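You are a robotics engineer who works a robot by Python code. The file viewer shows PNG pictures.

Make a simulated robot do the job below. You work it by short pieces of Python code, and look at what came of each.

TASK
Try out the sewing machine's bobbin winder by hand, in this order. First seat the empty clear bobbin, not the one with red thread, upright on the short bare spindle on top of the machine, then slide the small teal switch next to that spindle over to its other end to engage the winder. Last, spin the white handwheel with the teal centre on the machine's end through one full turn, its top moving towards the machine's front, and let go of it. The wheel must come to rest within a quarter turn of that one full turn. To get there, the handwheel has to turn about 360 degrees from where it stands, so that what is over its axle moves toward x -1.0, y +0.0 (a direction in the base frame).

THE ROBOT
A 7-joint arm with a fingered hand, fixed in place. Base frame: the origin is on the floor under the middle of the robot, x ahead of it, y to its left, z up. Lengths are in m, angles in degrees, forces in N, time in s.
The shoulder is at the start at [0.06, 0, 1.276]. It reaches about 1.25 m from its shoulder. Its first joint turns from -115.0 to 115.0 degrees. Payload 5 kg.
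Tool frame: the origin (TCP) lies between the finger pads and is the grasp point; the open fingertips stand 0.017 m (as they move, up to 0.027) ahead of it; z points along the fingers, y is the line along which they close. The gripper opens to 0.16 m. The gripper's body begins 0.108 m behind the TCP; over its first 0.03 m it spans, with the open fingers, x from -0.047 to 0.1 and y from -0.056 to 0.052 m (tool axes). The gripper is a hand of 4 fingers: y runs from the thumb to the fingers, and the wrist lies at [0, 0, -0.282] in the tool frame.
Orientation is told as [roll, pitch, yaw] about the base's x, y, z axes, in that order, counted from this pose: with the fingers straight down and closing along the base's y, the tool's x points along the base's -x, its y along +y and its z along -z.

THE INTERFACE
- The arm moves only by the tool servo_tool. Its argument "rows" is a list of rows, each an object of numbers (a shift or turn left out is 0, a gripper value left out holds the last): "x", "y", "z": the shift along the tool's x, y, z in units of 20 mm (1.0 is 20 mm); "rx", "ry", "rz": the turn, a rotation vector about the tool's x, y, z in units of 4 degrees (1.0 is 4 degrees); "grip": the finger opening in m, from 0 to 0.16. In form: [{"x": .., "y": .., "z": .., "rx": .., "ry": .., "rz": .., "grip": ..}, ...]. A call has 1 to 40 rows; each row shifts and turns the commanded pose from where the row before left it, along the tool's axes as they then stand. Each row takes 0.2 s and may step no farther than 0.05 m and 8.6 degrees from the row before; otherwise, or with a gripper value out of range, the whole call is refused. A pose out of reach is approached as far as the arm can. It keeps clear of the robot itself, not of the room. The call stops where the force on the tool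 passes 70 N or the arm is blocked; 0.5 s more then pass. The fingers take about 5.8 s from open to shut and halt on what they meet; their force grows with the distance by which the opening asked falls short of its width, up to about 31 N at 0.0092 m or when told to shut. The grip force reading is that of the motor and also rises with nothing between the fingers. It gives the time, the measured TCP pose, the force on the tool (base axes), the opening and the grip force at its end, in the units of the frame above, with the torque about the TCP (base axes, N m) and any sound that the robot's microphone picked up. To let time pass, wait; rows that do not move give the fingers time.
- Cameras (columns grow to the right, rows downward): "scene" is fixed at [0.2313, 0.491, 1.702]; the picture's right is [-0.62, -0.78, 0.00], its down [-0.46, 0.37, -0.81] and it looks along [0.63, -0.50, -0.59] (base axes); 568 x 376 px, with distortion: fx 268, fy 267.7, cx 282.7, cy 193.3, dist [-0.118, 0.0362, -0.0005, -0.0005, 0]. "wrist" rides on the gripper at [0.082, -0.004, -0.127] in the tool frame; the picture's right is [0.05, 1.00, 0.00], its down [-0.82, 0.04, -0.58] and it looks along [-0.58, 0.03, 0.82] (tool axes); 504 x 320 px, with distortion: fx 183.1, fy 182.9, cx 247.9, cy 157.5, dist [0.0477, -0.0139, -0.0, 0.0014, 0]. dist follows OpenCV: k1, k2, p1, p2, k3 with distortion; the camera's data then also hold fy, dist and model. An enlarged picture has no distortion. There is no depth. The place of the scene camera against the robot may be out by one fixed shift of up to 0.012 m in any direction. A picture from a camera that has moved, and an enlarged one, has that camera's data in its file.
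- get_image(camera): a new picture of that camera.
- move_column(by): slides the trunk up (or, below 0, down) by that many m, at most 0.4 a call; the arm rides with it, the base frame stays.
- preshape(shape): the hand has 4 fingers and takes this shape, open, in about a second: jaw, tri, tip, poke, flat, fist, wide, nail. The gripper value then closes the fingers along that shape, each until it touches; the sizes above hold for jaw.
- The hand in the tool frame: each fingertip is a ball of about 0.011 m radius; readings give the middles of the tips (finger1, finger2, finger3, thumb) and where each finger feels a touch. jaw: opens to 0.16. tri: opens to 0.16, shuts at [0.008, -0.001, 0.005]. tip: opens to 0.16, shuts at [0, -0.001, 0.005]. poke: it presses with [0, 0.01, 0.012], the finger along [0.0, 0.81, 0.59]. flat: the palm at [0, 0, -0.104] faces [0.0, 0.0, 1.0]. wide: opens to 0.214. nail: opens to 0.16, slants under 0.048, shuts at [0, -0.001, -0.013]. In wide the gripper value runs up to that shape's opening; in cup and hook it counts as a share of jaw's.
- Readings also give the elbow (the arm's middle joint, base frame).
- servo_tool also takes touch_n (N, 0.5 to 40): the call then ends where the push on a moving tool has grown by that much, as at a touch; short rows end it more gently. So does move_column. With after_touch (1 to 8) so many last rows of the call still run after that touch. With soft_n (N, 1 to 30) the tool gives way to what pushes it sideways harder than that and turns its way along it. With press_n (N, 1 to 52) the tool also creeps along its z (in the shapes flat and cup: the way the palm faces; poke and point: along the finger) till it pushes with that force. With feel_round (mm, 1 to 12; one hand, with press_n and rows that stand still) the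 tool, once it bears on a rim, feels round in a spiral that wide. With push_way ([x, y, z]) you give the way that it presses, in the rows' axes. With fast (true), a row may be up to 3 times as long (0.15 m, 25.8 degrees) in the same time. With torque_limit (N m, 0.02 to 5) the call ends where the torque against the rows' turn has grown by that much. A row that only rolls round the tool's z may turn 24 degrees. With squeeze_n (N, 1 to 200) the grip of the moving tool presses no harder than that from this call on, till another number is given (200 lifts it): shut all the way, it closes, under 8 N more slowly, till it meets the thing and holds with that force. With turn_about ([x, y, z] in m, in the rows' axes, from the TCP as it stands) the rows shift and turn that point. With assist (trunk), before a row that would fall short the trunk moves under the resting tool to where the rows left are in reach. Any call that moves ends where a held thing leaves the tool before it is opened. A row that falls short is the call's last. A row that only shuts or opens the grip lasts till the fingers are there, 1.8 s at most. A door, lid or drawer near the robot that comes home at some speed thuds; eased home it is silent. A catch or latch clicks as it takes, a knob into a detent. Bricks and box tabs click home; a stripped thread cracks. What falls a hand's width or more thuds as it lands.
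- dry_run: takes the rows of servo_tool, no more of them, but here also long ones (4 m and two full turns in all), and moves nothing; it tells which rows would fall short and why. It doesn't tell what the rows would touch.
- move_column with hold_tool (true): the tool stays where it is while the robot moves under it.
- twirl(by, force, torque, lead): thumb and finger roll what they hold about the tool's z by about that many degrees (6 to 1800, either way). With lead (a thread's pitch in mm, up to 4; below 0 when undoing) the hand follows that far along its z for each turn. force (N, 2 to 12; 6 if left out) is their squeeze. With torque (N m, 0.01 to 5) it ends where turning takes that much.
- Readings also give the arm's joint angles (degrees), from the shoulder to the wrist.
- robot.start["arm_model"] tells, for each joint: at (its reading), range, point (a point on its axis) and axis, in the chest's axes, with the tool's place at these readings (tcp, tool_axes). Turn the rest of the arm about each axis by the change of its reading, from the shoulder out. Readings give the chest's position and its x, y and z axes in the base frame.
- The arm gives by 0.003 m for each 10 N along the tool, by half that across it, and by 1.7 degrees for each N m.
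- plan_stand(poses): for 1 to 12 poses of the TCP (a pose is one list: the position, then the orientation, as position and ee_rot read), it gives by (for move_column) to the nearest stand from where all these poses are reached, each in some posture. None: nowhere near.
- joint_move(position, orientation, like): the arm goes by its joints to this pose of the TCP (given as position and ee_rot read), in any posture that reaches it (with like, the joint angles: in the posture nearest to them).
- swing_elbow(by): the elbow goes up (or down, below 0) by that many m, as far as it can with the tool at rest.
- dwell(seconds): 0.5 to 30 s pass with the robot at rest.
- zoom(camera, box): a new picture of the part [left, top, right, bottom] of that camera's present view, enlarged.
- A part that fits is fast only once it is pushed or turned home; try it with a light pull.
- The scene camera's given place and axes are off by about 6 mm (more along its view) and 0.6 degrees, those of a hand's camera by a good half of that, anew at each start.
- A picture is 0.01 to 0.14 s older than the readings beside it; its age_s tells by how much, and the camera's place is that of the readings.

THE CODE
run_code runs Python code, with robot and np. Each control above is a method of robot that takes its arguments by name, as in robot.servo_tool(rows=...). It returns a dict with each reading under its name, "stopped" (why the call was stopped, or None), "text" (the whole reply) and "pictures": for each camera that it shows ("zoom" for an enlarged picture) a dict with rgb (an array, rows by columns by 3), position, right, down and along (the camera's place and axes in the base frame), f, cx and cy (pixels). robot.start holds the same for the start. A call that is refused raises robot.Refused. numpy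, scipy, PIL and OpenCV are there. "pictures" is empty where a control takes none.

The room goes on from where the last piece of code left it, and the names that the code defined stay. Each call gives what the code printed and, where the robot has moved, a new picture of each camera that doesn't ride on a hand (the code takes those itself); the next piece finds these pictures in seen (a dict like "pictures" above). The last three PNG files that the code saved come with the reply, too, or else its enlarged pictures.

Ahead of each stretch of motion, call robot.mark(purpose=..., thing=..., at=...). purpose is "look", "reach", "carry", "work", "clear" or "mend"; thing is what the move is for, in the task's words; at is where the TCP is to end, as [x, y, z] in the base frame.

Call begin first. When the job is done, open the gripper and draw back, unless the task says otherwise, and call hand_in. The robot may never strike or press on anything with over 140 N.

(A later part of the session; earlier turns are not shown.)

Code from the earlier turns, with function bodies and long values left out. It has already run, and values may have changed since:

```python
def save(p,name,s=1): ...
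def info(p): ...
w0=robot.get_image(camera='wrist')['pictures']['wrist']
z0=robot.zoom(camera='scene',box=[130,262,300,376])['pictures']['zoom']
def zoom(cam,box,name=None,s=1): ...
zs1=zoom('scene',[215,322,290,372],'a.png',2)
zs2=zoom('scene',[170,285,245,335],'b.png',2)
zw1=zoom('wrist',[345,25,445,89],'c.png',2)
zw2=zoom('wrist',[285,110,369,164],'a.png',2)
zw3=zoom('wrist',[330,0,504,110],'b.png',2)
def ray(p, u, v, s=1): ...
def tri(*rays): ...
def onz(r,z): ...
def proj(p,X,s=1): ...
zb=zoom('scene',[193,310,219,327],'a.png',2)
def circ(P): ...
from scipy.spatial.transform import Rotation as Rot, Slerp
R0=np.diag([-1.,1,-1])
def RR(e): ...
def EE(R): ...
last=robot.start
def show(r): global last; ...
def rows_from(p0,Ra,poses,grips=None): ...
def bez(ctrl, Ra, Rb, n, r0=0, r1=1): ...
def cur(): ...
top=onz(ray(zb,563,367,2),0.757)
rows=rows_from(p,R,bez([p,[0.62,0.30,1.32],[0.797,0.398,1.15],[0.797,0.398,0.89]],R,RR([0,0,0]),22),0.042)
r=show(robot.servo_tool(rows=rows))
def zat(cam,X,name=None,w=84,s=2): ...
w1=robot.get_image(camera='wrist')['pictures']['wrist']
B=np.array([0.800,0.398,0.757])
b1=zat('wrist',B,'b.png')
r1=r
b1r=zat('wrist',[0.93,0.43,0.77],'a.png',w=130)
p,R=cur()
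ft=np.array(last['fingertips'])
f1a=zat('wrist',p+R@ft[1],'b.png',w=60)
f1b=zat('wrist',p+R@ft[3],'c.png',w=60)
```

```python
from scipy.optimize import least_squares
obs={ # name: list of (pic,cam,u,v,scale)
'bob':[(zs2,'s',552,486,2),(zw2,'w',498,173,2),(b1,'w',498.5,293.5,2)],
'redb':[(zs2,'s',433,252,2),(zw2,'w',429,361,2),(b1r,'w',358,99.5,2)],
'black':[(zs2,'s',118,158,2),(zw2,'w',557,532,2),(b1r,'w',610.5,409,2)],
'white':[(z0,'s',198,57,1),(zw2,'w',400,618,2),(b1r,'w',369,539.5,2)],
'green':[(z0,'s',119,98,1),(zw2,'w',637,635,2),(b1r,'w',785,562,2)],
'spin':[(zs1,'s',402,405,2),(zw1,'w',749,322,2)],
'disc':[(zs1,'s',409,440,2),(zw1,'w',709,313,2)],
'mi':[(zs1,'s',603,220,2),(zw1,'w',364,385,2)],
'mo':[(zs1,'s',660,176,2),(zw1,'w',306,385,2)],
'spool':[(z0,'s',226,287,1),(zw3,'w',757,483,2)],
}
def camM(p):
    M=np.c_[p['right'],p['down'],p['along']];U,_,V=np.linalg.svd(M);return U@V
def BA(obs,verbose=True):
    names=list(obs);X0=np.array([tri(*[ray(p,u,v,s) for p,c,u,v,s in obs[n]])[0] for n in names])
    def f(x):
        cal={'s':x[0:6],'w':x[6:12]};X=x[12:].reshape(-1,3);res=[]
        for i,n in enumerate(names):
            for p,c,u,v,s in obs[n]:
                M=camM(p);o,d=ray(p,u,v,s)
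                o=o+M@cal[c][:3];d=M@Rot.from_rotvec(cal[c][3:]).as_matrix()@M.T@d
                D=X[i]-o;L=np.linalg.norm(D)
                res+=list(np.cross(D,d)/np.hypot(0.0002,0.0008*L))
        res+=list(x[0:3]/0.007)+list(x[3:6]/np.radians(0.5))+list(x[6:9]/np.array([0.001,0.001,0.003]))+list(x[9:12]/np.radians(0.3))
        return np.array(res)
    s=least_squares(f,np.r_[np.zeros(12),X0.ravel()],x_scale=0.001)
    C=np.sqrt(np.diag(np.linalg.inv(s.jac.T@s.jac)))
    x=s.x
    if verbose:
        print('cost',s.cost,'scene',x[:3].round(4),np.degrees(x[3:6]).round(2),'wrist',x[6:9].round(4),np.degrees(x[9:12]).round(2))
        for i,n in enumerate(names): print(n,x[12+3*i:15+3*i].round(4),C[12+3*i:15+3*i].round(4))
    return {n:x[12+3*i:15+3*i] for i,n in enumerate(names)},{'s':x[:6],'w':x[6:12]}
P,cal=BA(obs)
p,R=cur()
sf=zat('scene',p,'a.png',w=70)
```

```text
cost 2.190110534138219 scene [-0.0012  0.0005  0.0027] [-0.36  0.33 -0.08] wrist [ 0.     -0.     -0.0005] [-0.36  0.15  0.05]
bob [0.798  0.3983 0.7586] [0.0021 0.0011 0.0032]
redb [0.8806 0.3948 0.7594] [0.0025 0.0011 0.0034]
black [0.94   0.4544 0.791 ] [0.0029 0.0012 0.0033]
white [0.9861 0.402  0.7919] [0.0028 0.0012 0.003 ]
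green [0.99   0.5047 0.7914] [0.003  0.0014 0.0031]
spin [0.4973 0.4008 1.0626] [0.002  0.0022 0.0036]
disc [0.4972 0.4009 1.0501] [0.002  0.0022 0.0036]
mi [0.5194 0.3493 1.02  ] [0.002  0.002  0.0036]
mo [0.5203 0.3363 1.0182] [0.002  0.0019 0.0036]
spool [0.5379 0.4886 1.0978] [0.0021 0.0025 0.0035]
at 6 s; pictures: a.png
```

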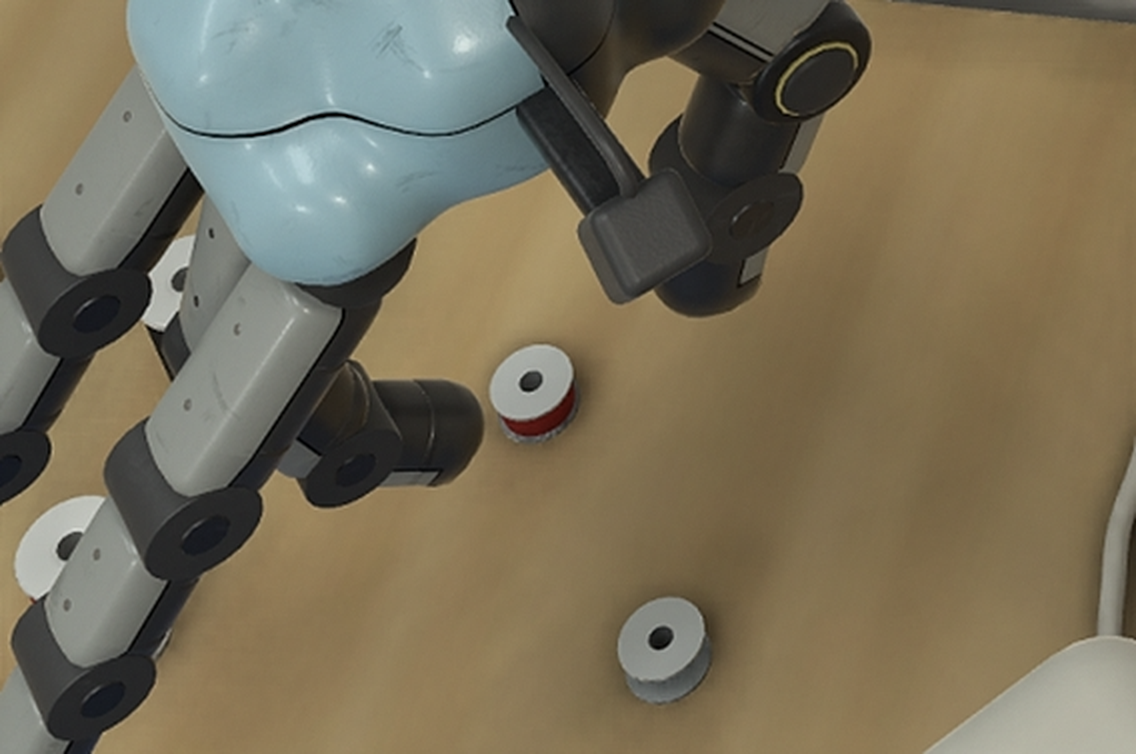

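```python
p,R=cur()
Rd=RR([0,0,0])
rows=rows_from(p,R,bez([p,[0.7972,0.3994,0.788]],R,Rd,8),0.032)
r2=show(robot.servo_tool(rows=rows))
b2=zat('wrist',P['bob'],'a.png')
b2r=zat('wrist',[0.93,0.43,0.77],'b.png',w=130)
```

```text
t: 8.1
position: [0.7956, 0.4002, 0.7885]
ee_rot: [-0.1, 0.2, -0.4]
contact_force: [-0.2, 0.1, 0.6]
wrist_torque: [0.02, -0.01, -0.02]
finger_gap: 0.0323
gripper_force: 0.0
shape: tip
fingertips: [[0.0302, 0.1256, -0.0163], [0.0003, 0.0268, 0.0058], [-0.0306, 0.1237, -0.0151], [0.0005, -0.0284, 0.0037]]
joint angles: [-21.9, 74.3, 13.0, 63.2, -18.1, 44.5, -51.0]
elbow: [0.5121, 0.194, 1.3695]
joints allow a turn about the tool's z of: [260.0, -140.0]
trunk travel left (down, up): [-0.631, 0.359]
chest position: [-0.0001, 0.0007, 1.2763]
chest axes: [[1.0, 0.0, -0.0001], [0.0, 1.0, -0.0002], [0.0001, 0.0002, 1.0]]
at 8 s; pictures: scene, a.png, b.png
```

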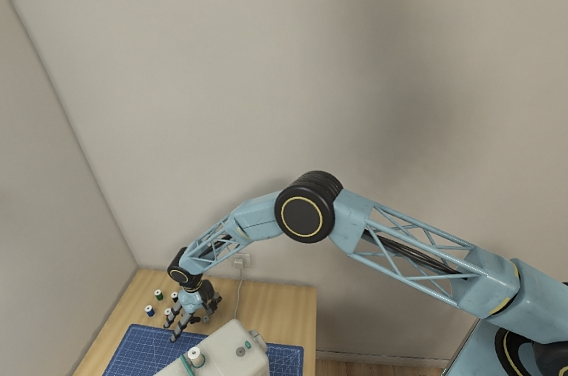

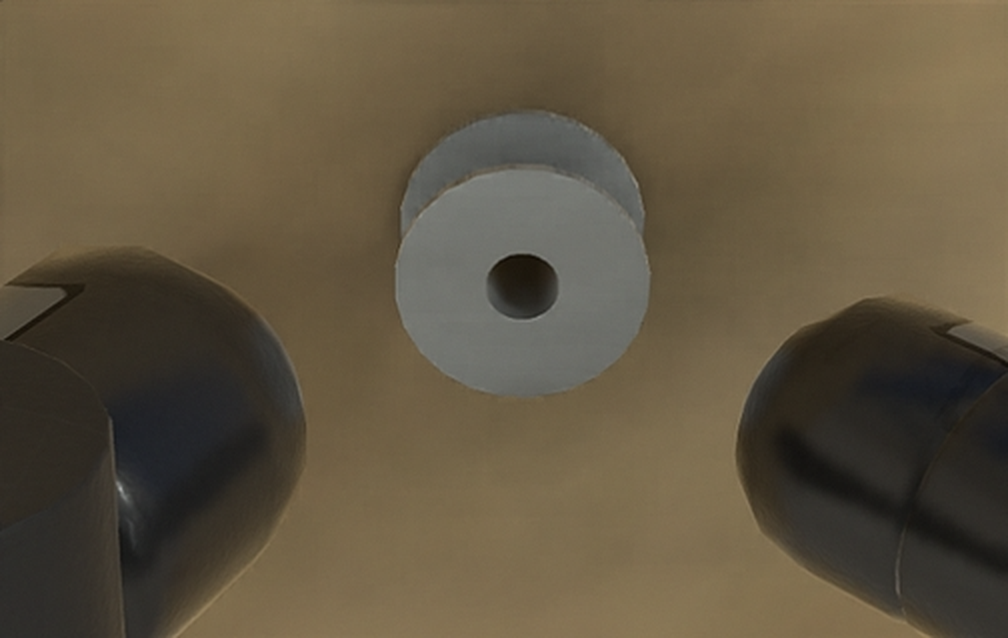

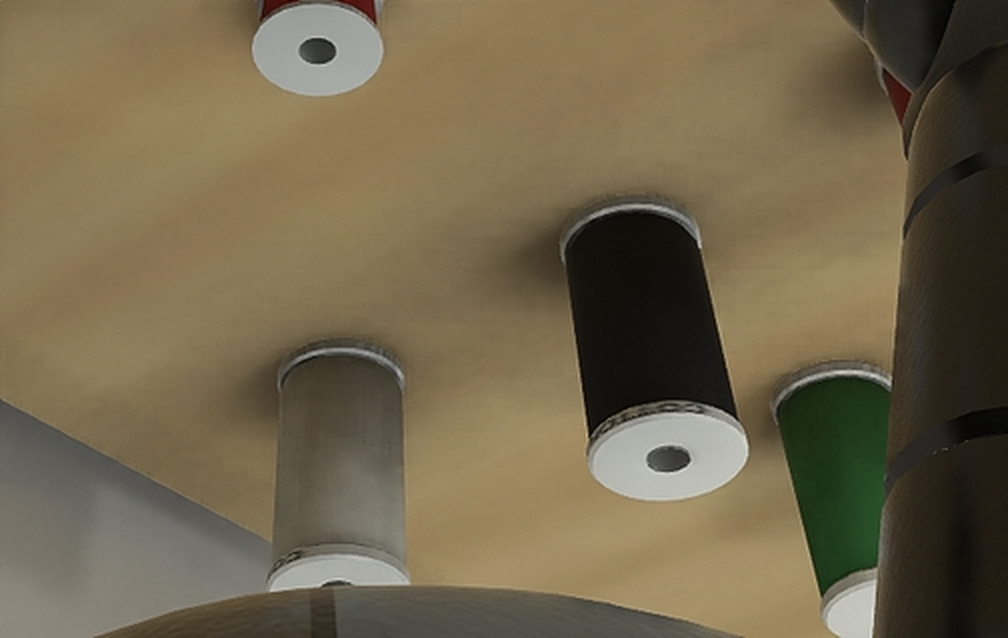

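```python
obs['bob'].append((b2,'w',522.7,286.5,2))
obs['redb'].append((b2r,'w',317.5,51,2))
obs['black'].append((b2r,'w',668.5,459,2))
P,cal=BA(obs)
def fix(p,c='w'):
    q=dict(p);M=camM(p);q['position']=p['position']+M@cal[c][:3];M2=M@Rot.from_rotvec(cal[c][3:]).as_matrix()
    q['right'],q['down'],q['along']=M2.T;return q
q=fix(b2)
z=P['bob'][2]
c,rad,_=circ([onz(ray(q,u,v,2),z) for u,v in [(395.5,283),(650,283),(523,168),(523,397)]]);print(c,rad,_)
print(circ([onz(ray(fix(b1),u,v,2),z) for u,v in [(412,293),(585,293),(498,205),(498,378)]]))
a=np.linspace(0,2*np.pi,200)
for h in (0.010,0.011,0.012,0.013):
    U=np.array([proj(q,np.r_[c,z]+[rad*np.cos(t),rad*np.sin(t),-h],2) for t in a]);print(h,U.min(0),U.max(0))
p,R=cur();ft=np.array(last['fingertips']);print(p+R@ft[1],p+R@ft[3],proj(q,p+R@ft[1],2),proj(q,p+R@ft[3],2))
```

```text
cost 20.41114110071537 scene [-0.0081 -0.0031  0.0042] [-0.88  0.93  0.32] wrist [-0.     -0.0001 -0.0001] [0.17 0.1  0.88]
bob [0.796  0.3997 0.7563] [0.0021 0.001  0.0029]
redb [0.8789 0.3952 0.7565] [0.0022 0.0011 0.0027]
black [0.9391 0.454  0.7883] [0.0022 0.0011 0.0025]
white [0.9836 0.4004 0.7895] [0.0026 0.0012 0.0029]
green [0.9891 0.5029 0.7895] [0.0028 0.0014 0.003 ]
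spin [0.4979 0.4043 1.0635] [0.0019 0.0022 0.0035]
disc [0.4976 0.4045 1.051 ] [0.0019 0.0021 0.0035]
mi [0.519  0.3529 1.0202] [0.0019 0.0019 0.0035]
mo [0.5197 0.3398 1.0182] [0.0019 0.0019 0.0036]
spool [0.5397 0.4913 1.0992] [0.0021 0.0024 0.0034]
[0.7959 0.4001] 0.01033 [-0. -0.  0.  0.]
(array([0.7962, 0.3992]), np.float64(0.01021), array([-0., -0.,  0.,  0.]))
0.01 [399.71013893 116.94832002] [644.34993214 339.3834002 ]
0.011 [400.18497907 112.05656387] [643.74914005 333.84409034]
0.012 [400.65566028 107.20897202] [643.15360631 328.35174342]
0.013 [401.12223696 102.40494906] [642.56326219 322.90576472]
[0.79546663 0.42699142 0.78265432] [0.79488896 0.37179786 0.78485134] [902.88921568 463.19172275] [118.74958268 454.50981159]
at 8 s; pictures: none, as the robot has not moved
```

```python
g=robot.get_image(camera='wrist');print(g.keys(),g['text'])
b2b=zat('wrist',np.array([0.798,0.3983,0.7586]),'a.png');print(info(b2));print(info(b2b))
for pic,rr in ((w0,robot.start),(b1,r1),(b2,r2)):
    R=RR(rr['ee_rot']);print(R.T@(pic['position']-rr['position']),(R.T@camM(pic)).round(4).T.tolist())
```

```text
dict_keys(['stopped', 'text', 'taken', 'pictures']) taken
{'position': array([0.7133, 0.3967, 0.9154]), 'right': array([-0.0435,  0.999 , -0.0027]), 'down': array([0.8182, 0.0373, 0.5736]), 'along': array([ 0.5732,  0.0228, -0.8191]), 'f': 1101.2, 'cx': 263.7, 'cy': 285.2, 'age_s': 0.047, 'rgb': (319, 504, 3)}
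{'position': array([0.7133, 0.3967, 0.9154]), 'right': array([-0.0435,  0.999 , -0.0027]), 'down': array([0.8182, 0.0373, 0.5736]), 'along': array([ 0.5732,  0.0228, -0.8191]), 'f': 1101.2, 'cx': 263.7, 'cy': 285.2, 'age_s': 0.047, 'rgb': (319, 504, 3)}
[ 0.08278682 -0.00375513 -0.12604468] [[0.0513, 0.9987, 0.0019], [-0.8172, 0.0431, -0.5747], [-0.574, 0.0279, 0.8183]]
[ 0.08258629 -0.00545548 -0.12804434] [[0.0495, 0.9988, -0.0004], [-0.816, 0.0402, -0.5766], [-0.5759, 0.0288, 0.817]]
[ 0.08271602 -0.00429545 -0.12660473] [[0.0505, 0.9987, 0.0011], [-0.816, 0.0419, -0.5766], [-0.5759, 0.0282, 0.817]]
at 8 s; pictures: a.png
```

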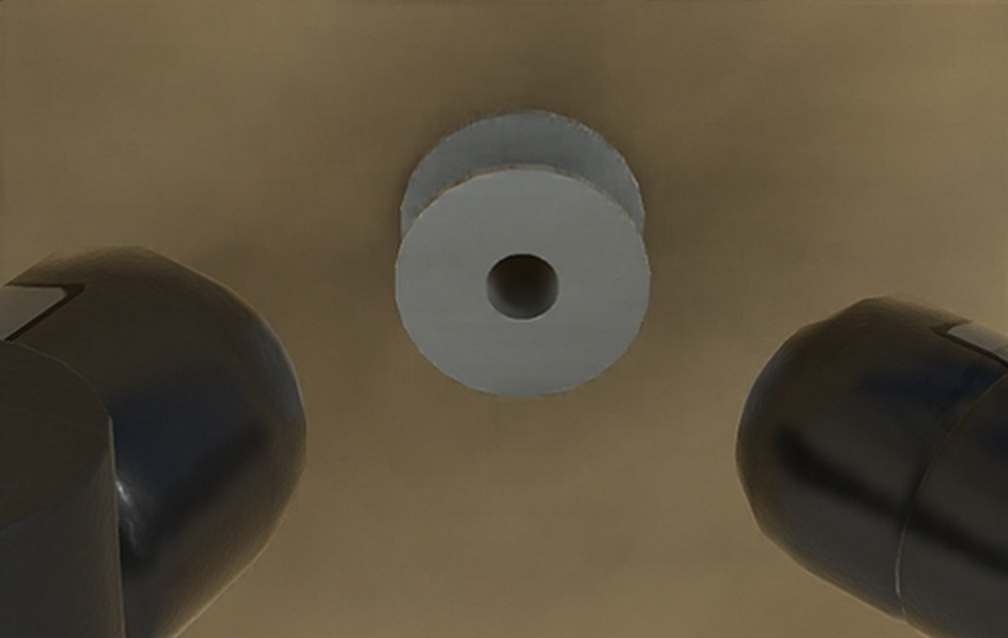

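```python
p,R=cur()
zs=[0.785,0.780,0.775,0.771,0.768,0.766,0.765,0.764,0.763,0.762,0.761,0.760,0.759]
poses=[(np.array([p[0]+0.0004*min(1,(i+1)/4),p[1]+0.0004*min(1,(i+1)/4),z]),R) for i,z in enumerate(zs)]
r3=show(robot.servo_tool(rows=rows_from(p,R,poses),touch_n=2.0))
b3=zat('wrist',P['bob'],'a.png')
s3=zat('scene',P['bob'],'b.png',w=50)
```

```text
t: 10.0
position: [0.796, 0.3996, 0.7691]
ee_rot: [-0.1, 0.1, -0.4]
contact_force: [0.0, 0.1, 1.3]
wrist_torque: [-0.06, -0.04, 0.01]
finger_gap: 0.0324
gripper_force: 0.1
shape: tip
fingertips: [[0.0302, 0.1256, -0.0163], [0.0003, 0.0268, 0.0058], [-0.0306, 0.1237, -0.0151], [0.0005, -0.0284, 0.0037]]
touch: [-, -, -, [-0.0028, -0.032, 0.019]]
joint angles: [-22.0, 76.2, 12.8, 61.7, -18.2, 44.1, -51.1]
elbow: [0.5113, 0.1939, 1.3551]
joints allow a turn about the tool's z of: [260.0, -140.0]
trunk travel left (down, up): [-0.631, 0.359]
chest position: [-0.0001, 0.0007, 1.2763]
chest axes: [[1.0, 0.0, -0.0001], [0.0, 1.0, -0.0003], [0.0001, 0.0003, 1.0]]
stopped in row 7: the force on the tool changed by as much as was asked; the commanded pose now lies on the row's line, as far along as the tool got
at 10 s; pictures: scene, a.png, b.png
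```

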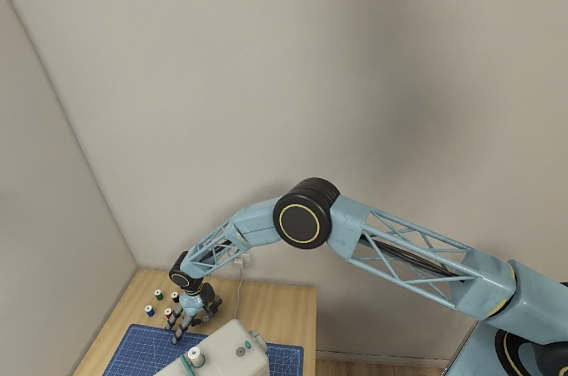

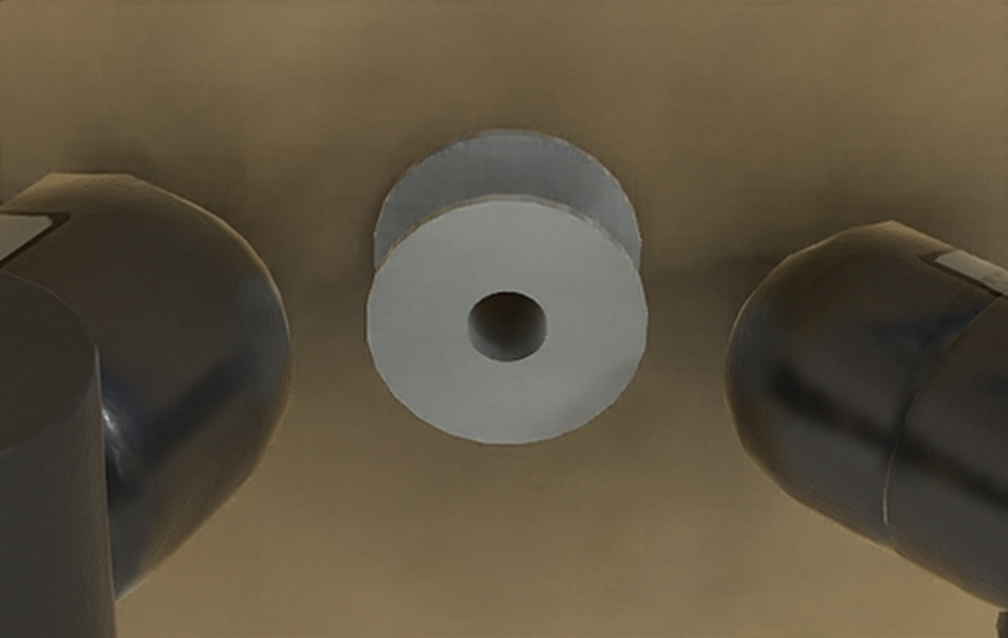

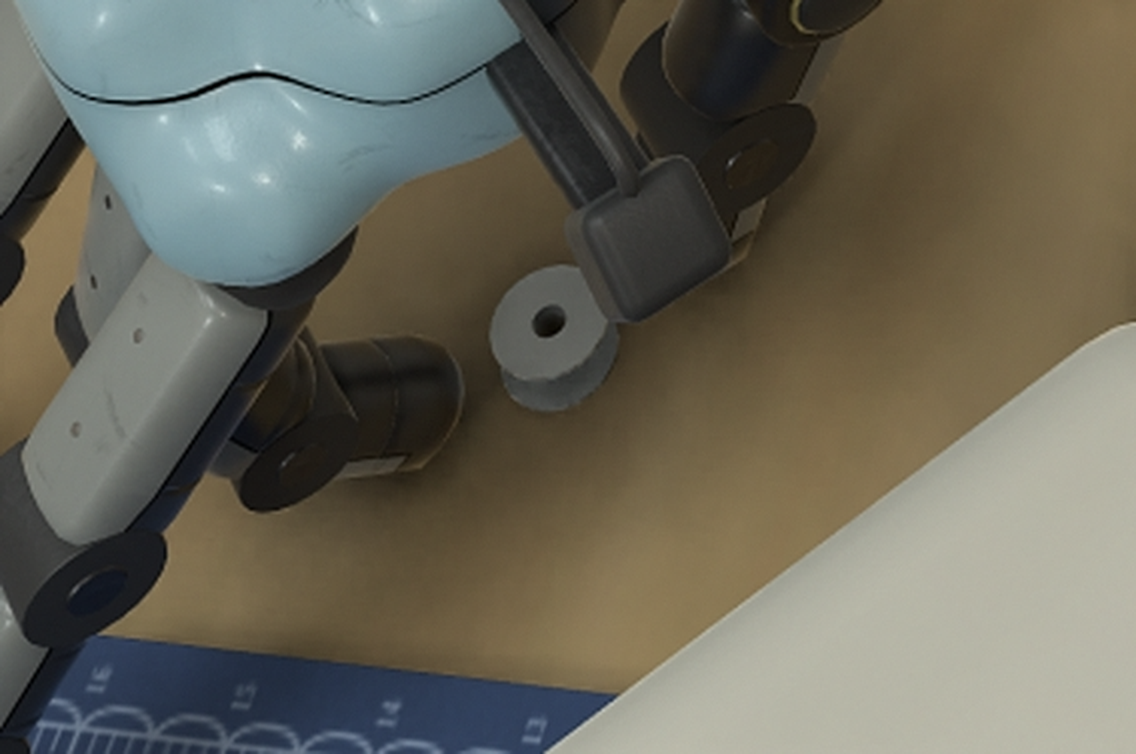

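```python
r4=show(robot.servo_tool(rows=[dict(grip=0.0)],squeeze_n=5))
BOX=None
b4=zat('wrist',P['bob'],'a.png');print(info(b4))
s4=zat('scene',P['bob'],'b.png',w=50)
```

```text
t: 11.7
position: [0.7958, 0.3993, 0.7694]
ee_rot: [-0.1, 0.2, -0.5]
contact_force: [-0.4, 0.2, 1.4]
mean force: [-0.07, -0.34, 1.25]
wrist_torque: [-0.06, 0.0, 0.01]
finger_gap: 0.0163
gripper_force: 4.9
shape: tip
fingertips: [[0.0303, 0.1095, -0.0026], [0.0, 0.0171, 0.0053], [-0.0304, 0.1096, -0.0025], [0.0001, -0.0214, 0.004]]
touch: [-, [0.0009, 0.0096, 0.0066], -, [0.0004, -0.0142, 0.0112]]
joint angles: [-22.0, 76.2, 12.8, 61.7, -18.2, 44.1, -51.1]
elbow: [0.5113, 0.1939, 1.3551]
joints allow a turn about the tool's z of: [260.0, -140.0]
trunk travel left (down, up): [-0.631, 0.359]
chest position: [-0.0002, 0.0006, 1.2763]
chest axes: [[1.0, 0.0, 0.0], [0.0, 1.0, -0.0002], [0.0, 0.0002, 1.0]]
{'position': array([0.7137, 0.3974, 0.8959]), 'right': array([-0.0448,  0.9989, -0.0043]), 'down': array([0.817 , 0.0391, 0.5754]), 'along': array([ 0.575 ,  0.0223, -0.8178]), 'f': 1101.2, 'cx': 257.4, 'cy': 249.5, 'age_s': 0.025, 'rgb': (319, 504, 3)}
at 12 s; pictures: scene, a.png, b.png
```

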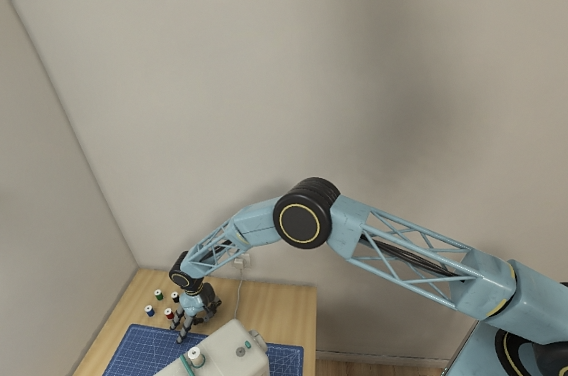

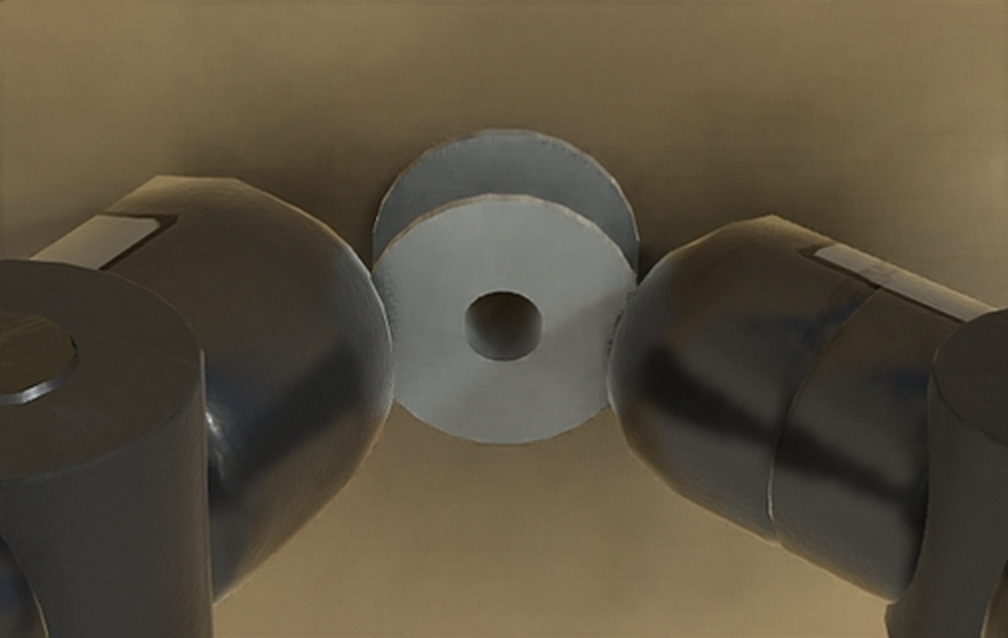

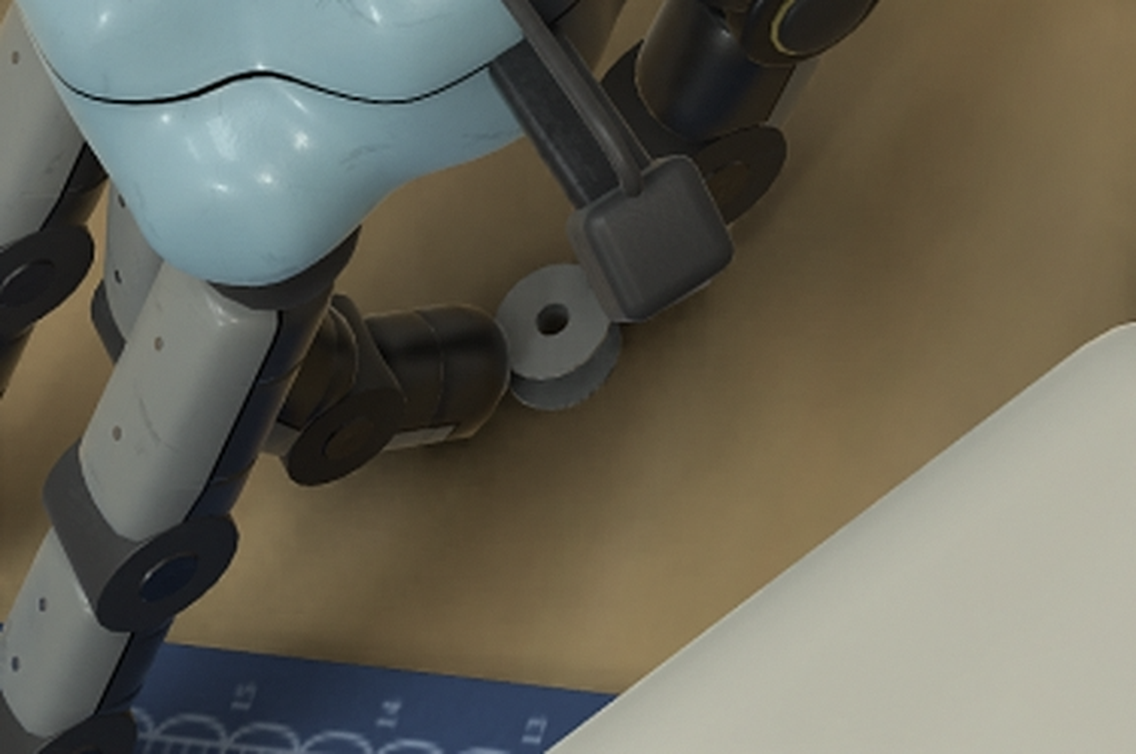

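```python
robot.mark(purpose='carry',thing='empty clear bobbin',at=[0.498,0.402,1.071])
base=robot.get_image(camera='wrist')['pictures']['wrist'];u,v=proj(base,P['bob'])
BOX=[int(round(u-42)),int(round(v-84*320/504/2))];BOX+= [BOX[0]+84,BOX[1]+53];print(BOX)
r5=show(robot.servo_tool(rows=[dict(z=-0.15),dict(z=-0.3),dict(z=-0.4),dict(z=-0.4),dict(z=-0.25)]))
b5=zoom('wrist',BOX,'a.png',2);print(info(b5))
s5=zat('scene',P['bob']+[0,0,0.03],'b.png',w=50)
```

```text
[205, 116, 289, 169]
t: 13.1
position: [0.7959, 0.3984, 0.7987]
ee_rot: [0.0, 0.1, -0.5]
contact_force: [0.0, 0.2, -0.7]
wrist_torque: [-0.01, 0.0, 0.01]
finger_gap: 0.016
gripper_force: 4.7
shape: tip
fingertips: [[0.0299, 0.1111, -0.004], [0.0, 0.0171, 0.0053], [-0.0296, 0.1112, -0.0039], [0.0001, -0.0214, 0.004]]
touch: [-, [0.0008, 0.0092, 0.0069], -, [0.0006, -0.0114, 0.0082]]
joint angles: [-21.7, 73.3, 13.1, 63.9, -18.0, 44.8, -51.0]
elbow: [0.5101, 0.1907, 1.3795]
joints allow a turn about the tool's z of: [260.0, -140.0]
trunk travel left (down, up): [-0.631, 0.359]
chest position: [-0.0003, 0.0006, 1.2763]
chest axes: [[1.0, 0.0, 0.0], [0.0, 1.0, -0.0002], [0.0, 0.0002, 1.0]]
{'position': array([0.713 , 0.3959, 0.9246]), 'right': array([-0.045 ,  0.9989, -0.0014]), 'down': array([0.8169, 0.0376, 0.5755]), 'along': array([ 0.575 ,  0.0248, -0.8178]), 'f': 1101.2, 'cx': 257.4, 'cy': 249.5, 'age_s': 0.035, 'rgb': (319, 504, 3)}
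at 13 s; pictures: scene, a.png, b.png
```

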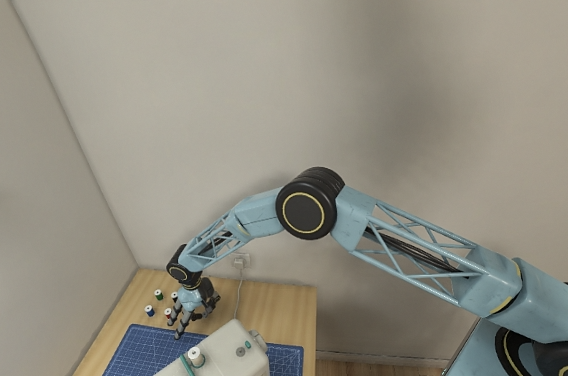

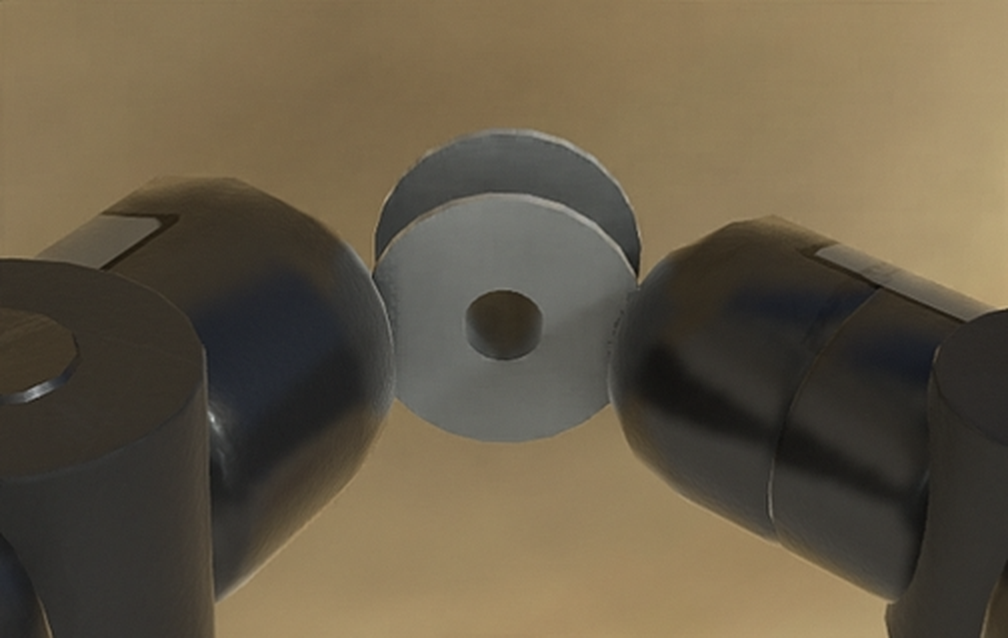

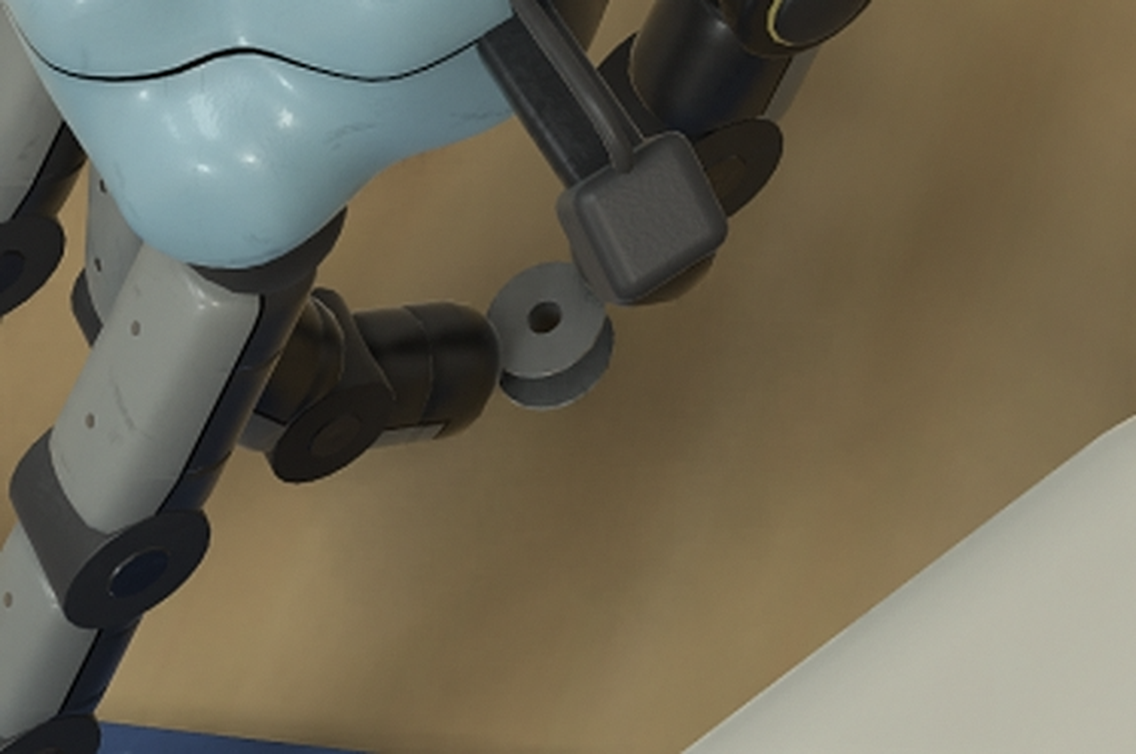

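```python
p,R=cur()
Rs=RR([0,0,-90])
poses=bez([p,[0.796,0.399,1.20],[0.56,0.402,1.25],[0.500,0.402,1.145]],R,Rs,24,0.1,0.85)
print([q.round(3).tolist() for q,_ in poses][8::2])
rows=rows_from(p,R,poses)
d=robot.dry_run(rows=rows);print(d['text'])
if 'every row is in reach' in d['text']:
    r6=show(robot.servo_tool(rows=rows))
    w6=robot.get_image(camera='wrist')['pictures']['wrist'];save(w6,'a.png',2)
    b6=zoom('wrist',BOX,'b.png',2)
    p6=zat('wrist',[0.498,0.395,1.055],'c.png')
```

```text
[[0.768, 0.399, 1.007], [0.748, 0.399, 1.06], [0.721, 0.4, 1.109], [0.683, 0.4, 1.151], [0.636, 0.401, 1.182], [0.581, 0.401, 1.192], [0.528, 0.402, 1.176], [0.504, 0.402, 1.151]]
every row is in reach
fingertips at the last pose, as now bent (base frame): [[0.613, 0.433, 1.15], [0.519, 0.402, 1.14], [0.613, 0.373, 1.15], [0.481, 0.402, 1.142]]
t: 18.4
position: [0.5029, 0.4013, 1.1461]
ee_rot: [-0.1, -0.4, -89.7]
contact_force: [-0.3, 0.1, 0.4]
wrist_torque: [0.0, 0.02, 0.0]
finger_gap: 0.0159
gripper_force: 5.2
shape: tip
fingertips: [[0.0299, 0.1111, -0.004], [0.0, 0.0171, 0.0053], [-0.0296, 0.1112, -0.0039], [0.0001, -0.0214, 0.004]]
touch: [-, [0.0007, 0.0088, 0.0076], -, [0.0011, -0.0109, 0.0087]]
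joint angles: [-44.2, 23.4, -2.2, 110.6, 1.0, 46.4, 41.2]
elbow: [0.2316, 0.1645, 1.7159]
joints allow a turn about the tool's z of: [180.0, -270.0]
trunk travel left (down, up): [-0.631, 0.359]
chest position: [-0.0003, 0.0008, 1.2763]
chest axes: [[1.0, 0.0, 0.0], [0.0, 1.0, -0.0003], [0.0, 0.0003, 1.0]]
at 18 s; pictures: scene, a.png, b.png, c.png
```

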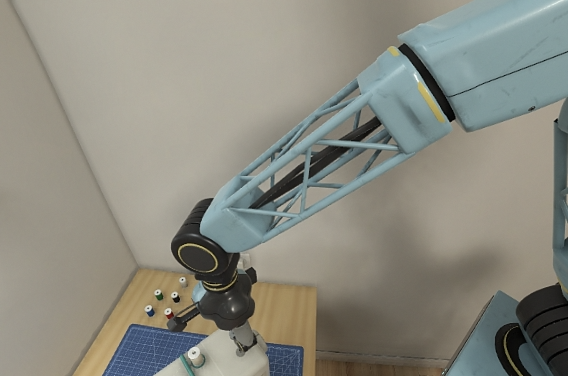

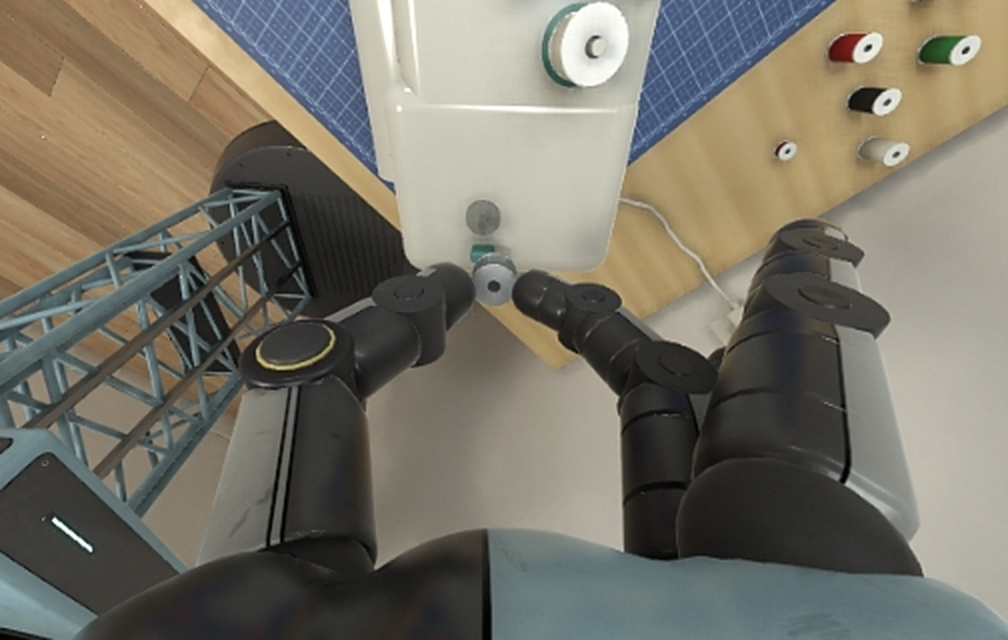

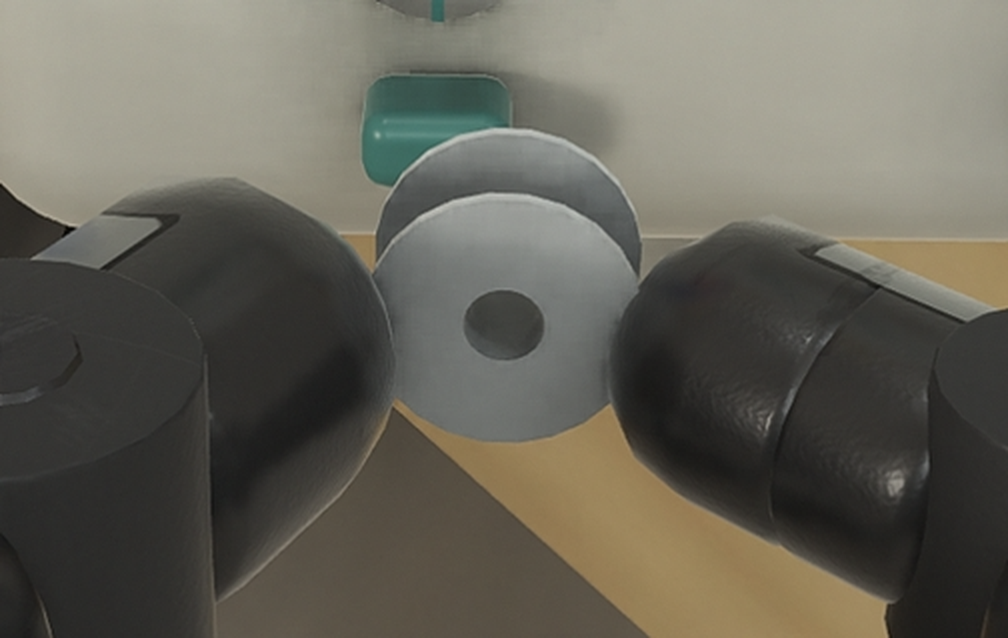

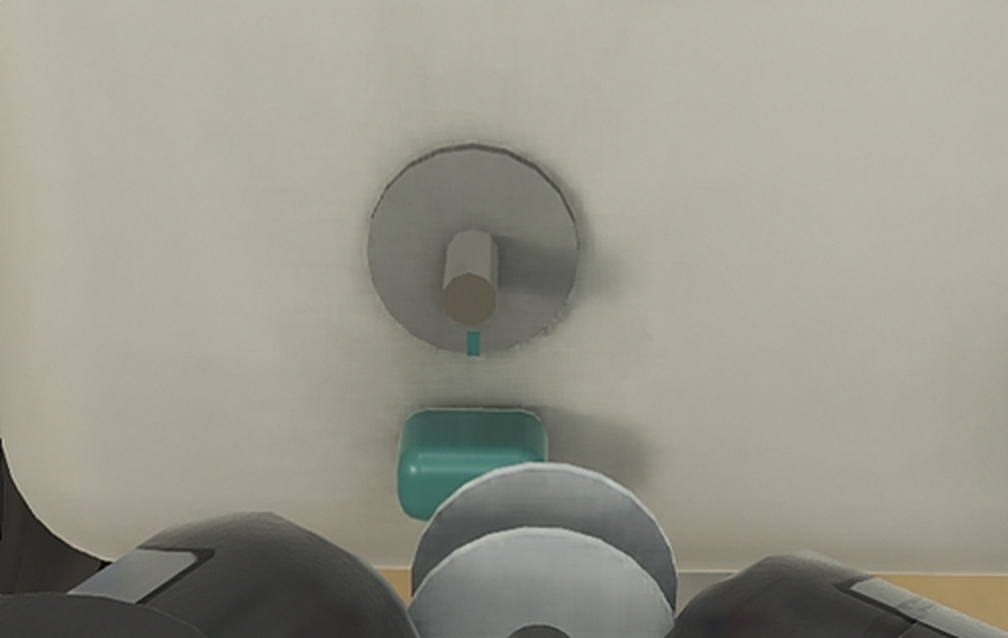

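```python
p6r=zoom('wrist',[380,8,504,87],'a.png',2)
p6s=zoom('wrist',[180,0,340,102],'b.png',2)
s6=zat('scene',[0.498,0.395,1.08],'c.png',w=70)
```

```text
at 18 s; pictures: a.png, b.png, c.png
```

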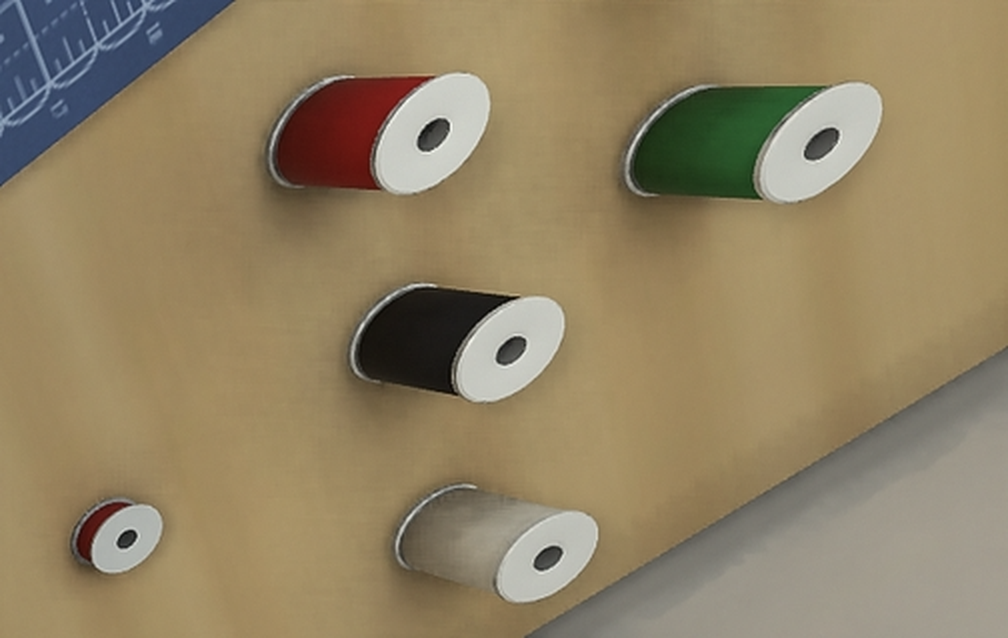

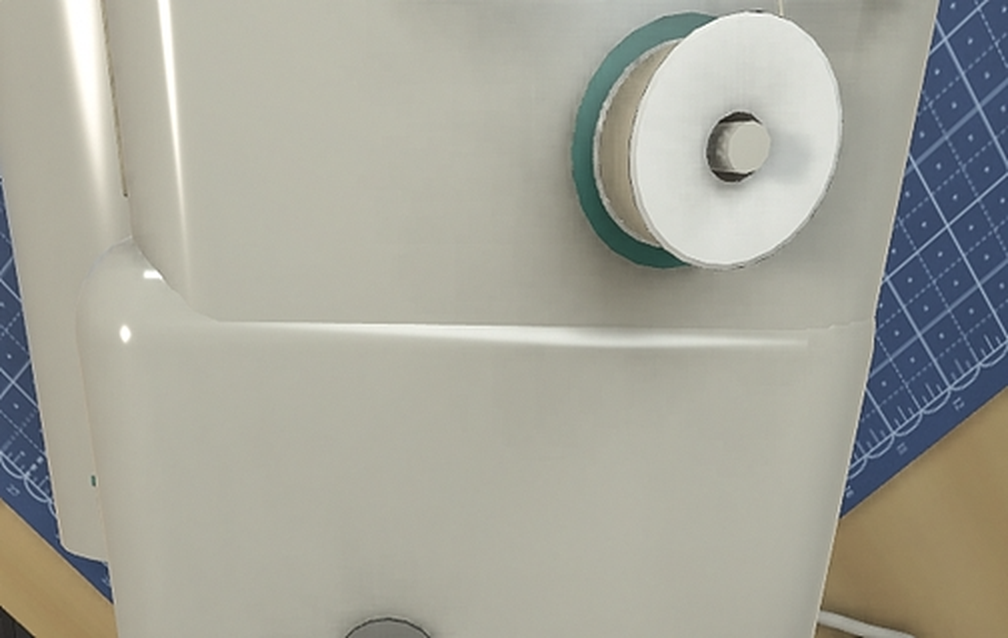

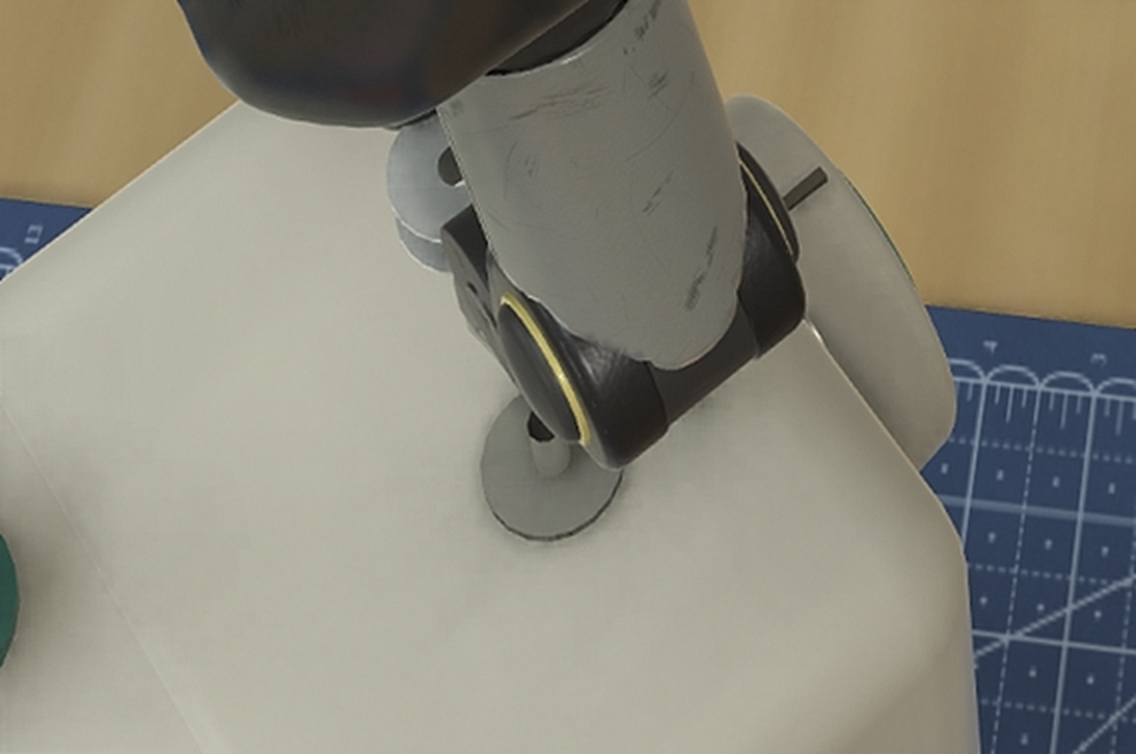

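```python
obs['bob'].append((b3,'w',507.5,326.5,2))
obs['redb'].append((p6r,'w',127,538.5,2))
obs['black'].append((p6r,'w',511,350.5,2))
obs['white'].append((p6r,'w',548.5,558,2))
obs['green'].append((p6r,'w',821.5,144,2))
obs['spin'].append((p6,'w',469.5,299,2))
obs['disc'].append((p6,'w',473,253,2))
obs['spool'].append((p6s,'w',747,147,2))
def key(p): return tuple(np.round(p['position'],4))+tuple(np.round(p['along'],4))
def BA(obs,extra=None,verbose=True):
    names=list(obs);X0=np.array([tri(*[ray(p,u,v,s) for p,c,u,v,s in obs[n]])[0] for n in names])
    views=sorted({key(p) for n in names for p,c,*_ in obs[n] if c=='w'});nv=len(views)
    pre=[(i,c,views.index(key(p)) if c=='w' else None,camM(p),*ray(p,u,v,s)) for i,n in enumerate(names) for p,c,u,v,s in obs[n]]
    def f(x):
        cal={'s':x[0:6],'w':x[6:12]};V=x[12:12+6*nv].reshape(-1,6);X=x[12+6*nv:].reshape(-1,3);res=[]
        for i,c,k,M,o,d in pre:
            e=cal[c]+(V[k] if k is not None else 0)
            o2=o+M@e[:3];d2=M@Rot.from_rotvec(e[3:]).as_matrix()@M.T@d
            D=X[i]-o2;L=np.linalg.norm(D)
            res+=list(np.cross(D,d2)/np.hypot(0.0001,0.0006*L))
        res+=list(x[0:3]/0.007)+list(x[3:6]/np.radians(0.5))+list(x[6:9]/np.array([0.002,0.002,0.003]))+list(x[9:12]/np.radians(0.3))
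        res+=list((V[:,:3]/0.0006).ravel())+list((V[:,3:]/np.radians(0.1)).ravel())
        # fingertips seen 0.5 mm left and 0.4 mm up of the prediction at 0.155 m
        res+=[(x[6]+0.155*x[10]-0.0004)/0.0007,(x[7]-0.155*x[9]-0.0004)/0.0007]
        res+=[(X[names.index('bob')][2]-0.7613)/0.001]
        if extra: res+=extra(dict(zip(names,X)))
        return np.array(res)
    s=least_squares(f,np.r_[np.zeros(12+6*nv),X0.ravel()],x_scale=0.001)
    C=np.sqrt(np.diag(np.linalg.inv(s.jac.T@s.jac)));x=s.x;o=12+6*nv
    if verbose:
        print('cost',s.cost,'scene',x[:3].round(4),np.degrees(x[3:6]).round(2),'wrist',x[6:9].round(4),np.degrees(x[9:12]).round(2))
        for i,n in enumerate(names): print(n,x[o+3*i:o+3+3*i].round(4),C[o+3*i:o+3+3*i].round(4))
    cal={'s':x[:6],'w':x[6:12]};cal.update({k:x[12+6*i:18+6*i] for i,k in enumerate(views)})
    return {n:x[o+3*i:o+3+3*i] for i,n in enumerate(names)},cal
def fix(p,c='w'):
    e=cal[c]+(cal.get(key(p),0) if c=='w' else 0)
    q=dict(p);M=camM(p);q['position']=p['position']+M@e[:3];M2=M@Rot.from_rotvec(e[3:]).as_matrix()
    q['right'],q['down'],q['along']=M2.T;return q
P,cal=BA(obs)
# held bobbin in the camera frame (from the view at the pick, where it stood on the table)
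q3=fix(b3);M3=camM(q3)
qq=dict(q3);qq.update(f=b6['f'],cx=b6['cx'],cy=b6['cy'])
zt_=P['bob'][2]
print(circ([onz(ray(q3,u,v,2),zt_) for u,v in [(367,323),(648,323),(507,199),(507,444)]]))
print('hole',circ([onz(ray(q3,u,v,2),zt_) for u,v in [(467.5,326),(547.5,326),(507.5,291.5),(507.5,361.5)]]))
Bt=onz(ray(qq,503.5,325,2),zt_)
Bc=M3.T@(Bt-q3['position']);Ac=M3.T@np.array([0,0,-1.]);print(Bc,Ac)
def held(p):
    q=fix(p);M=camM(q);return q['position']+M@Bc,M@Ac
print(held(p6))
q=fix(p6)
print('disc',circ([onz(ray(q,u,v,2),P['disc'][2]) for u,v in [(367,252),(579,252),(473,149),(473,356)]]))
print('spin',circ([onz(ray(q,u,v,2),P['spin'][2]) for u,v in [(443,299),(496.5,299),(469.5,273),(469.5,325)]]))
print('machine end edge',[onz(ray(q,u,v,2),1.043) for u,v in [(400,569),(700,572),(1000,575)]])
print('switch',[onz(ray(q,u,v,2),1.062) for u,v in [(398,490),(548,470),(470,460),(415,519)]])
```

```text
cost 9.753321393411436 scene [ 0.0009 -0.0032  0.0035] [-0.71  0.3   0.07] wrist [-0.0004  0.0003 -0.0027] [-0.13  0.26  0.15]
bob [0.7949 0.3997 0.7607] [0.0008 0.0006 0.0009]
redb [0.8775 0.3962 0.761 ] [0.001  0.0007 0.0013]
black [0.937  0.4556 0.7923] [0.0011 0.0008 0.0013]
white [0.9835 0.4034 0.7924] [0.0013 0.0009 0.0015]
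green [0.987  0.5059 0.7926] [0.0013 0.001  0.0015]
spin [0.495  0.4013 1.0661] [0.0006 0.0008 0.0012]
disc [0.4949 0.4013 1.0537] [0.0006 0.0008 0.0012]
mi [0.517  0.35   1.0232] [0.0007 0.0009 0.0014]
mo [0.5179 0.337  1.0212] [0.0007 0.0009 0.0014]
spool [0.5361 0.4882 1.1019] [0.0006 0.0008 0.0013]
(array([0.7948, 0.3998]), np.float64(0.01021), array([-0.    , -0.    ,  0.0001,  0.    ]))
hole (array([0.795 , 0.3997]), np.float64(0.00293), array([-0., -0.,  0.,  0.]))
[-0.0008865  -0.01263924  0.15951205] [-6.48923526e-04 -5.77881614e-01  8.16120346e-01]
(array([0.50179117, 0.40351964, 1.13795874]), array([ 0.00288619, -0.0074733 , -0.99996791]))
disc (array([0.4949, 0.401 ]), np.float64(0.01109), array([-0.0001, -0.0001,  0.0001,  0.0001]))
spin (array([0.495 , 0.4013]), np.float64(0.00268), array([-0., -0.,  0.,  0.]))
machine end edge [array([0.4875, 0.3577, 1.043 ]), array([0.5233, 0.3593, 1.043 ]), array([0.5591, 0.3609, 1.043 ])]
switch [array([0.488 , 0.3778, 1.062 ]), array([0.5038, 0.3811, 1.062 ]), array([0.4955, 0.3818, 1.062 ]), array([0.4899, 0.3745, 1.062 ])]
at 18 s; pictures: none, as the robot has not moved
```

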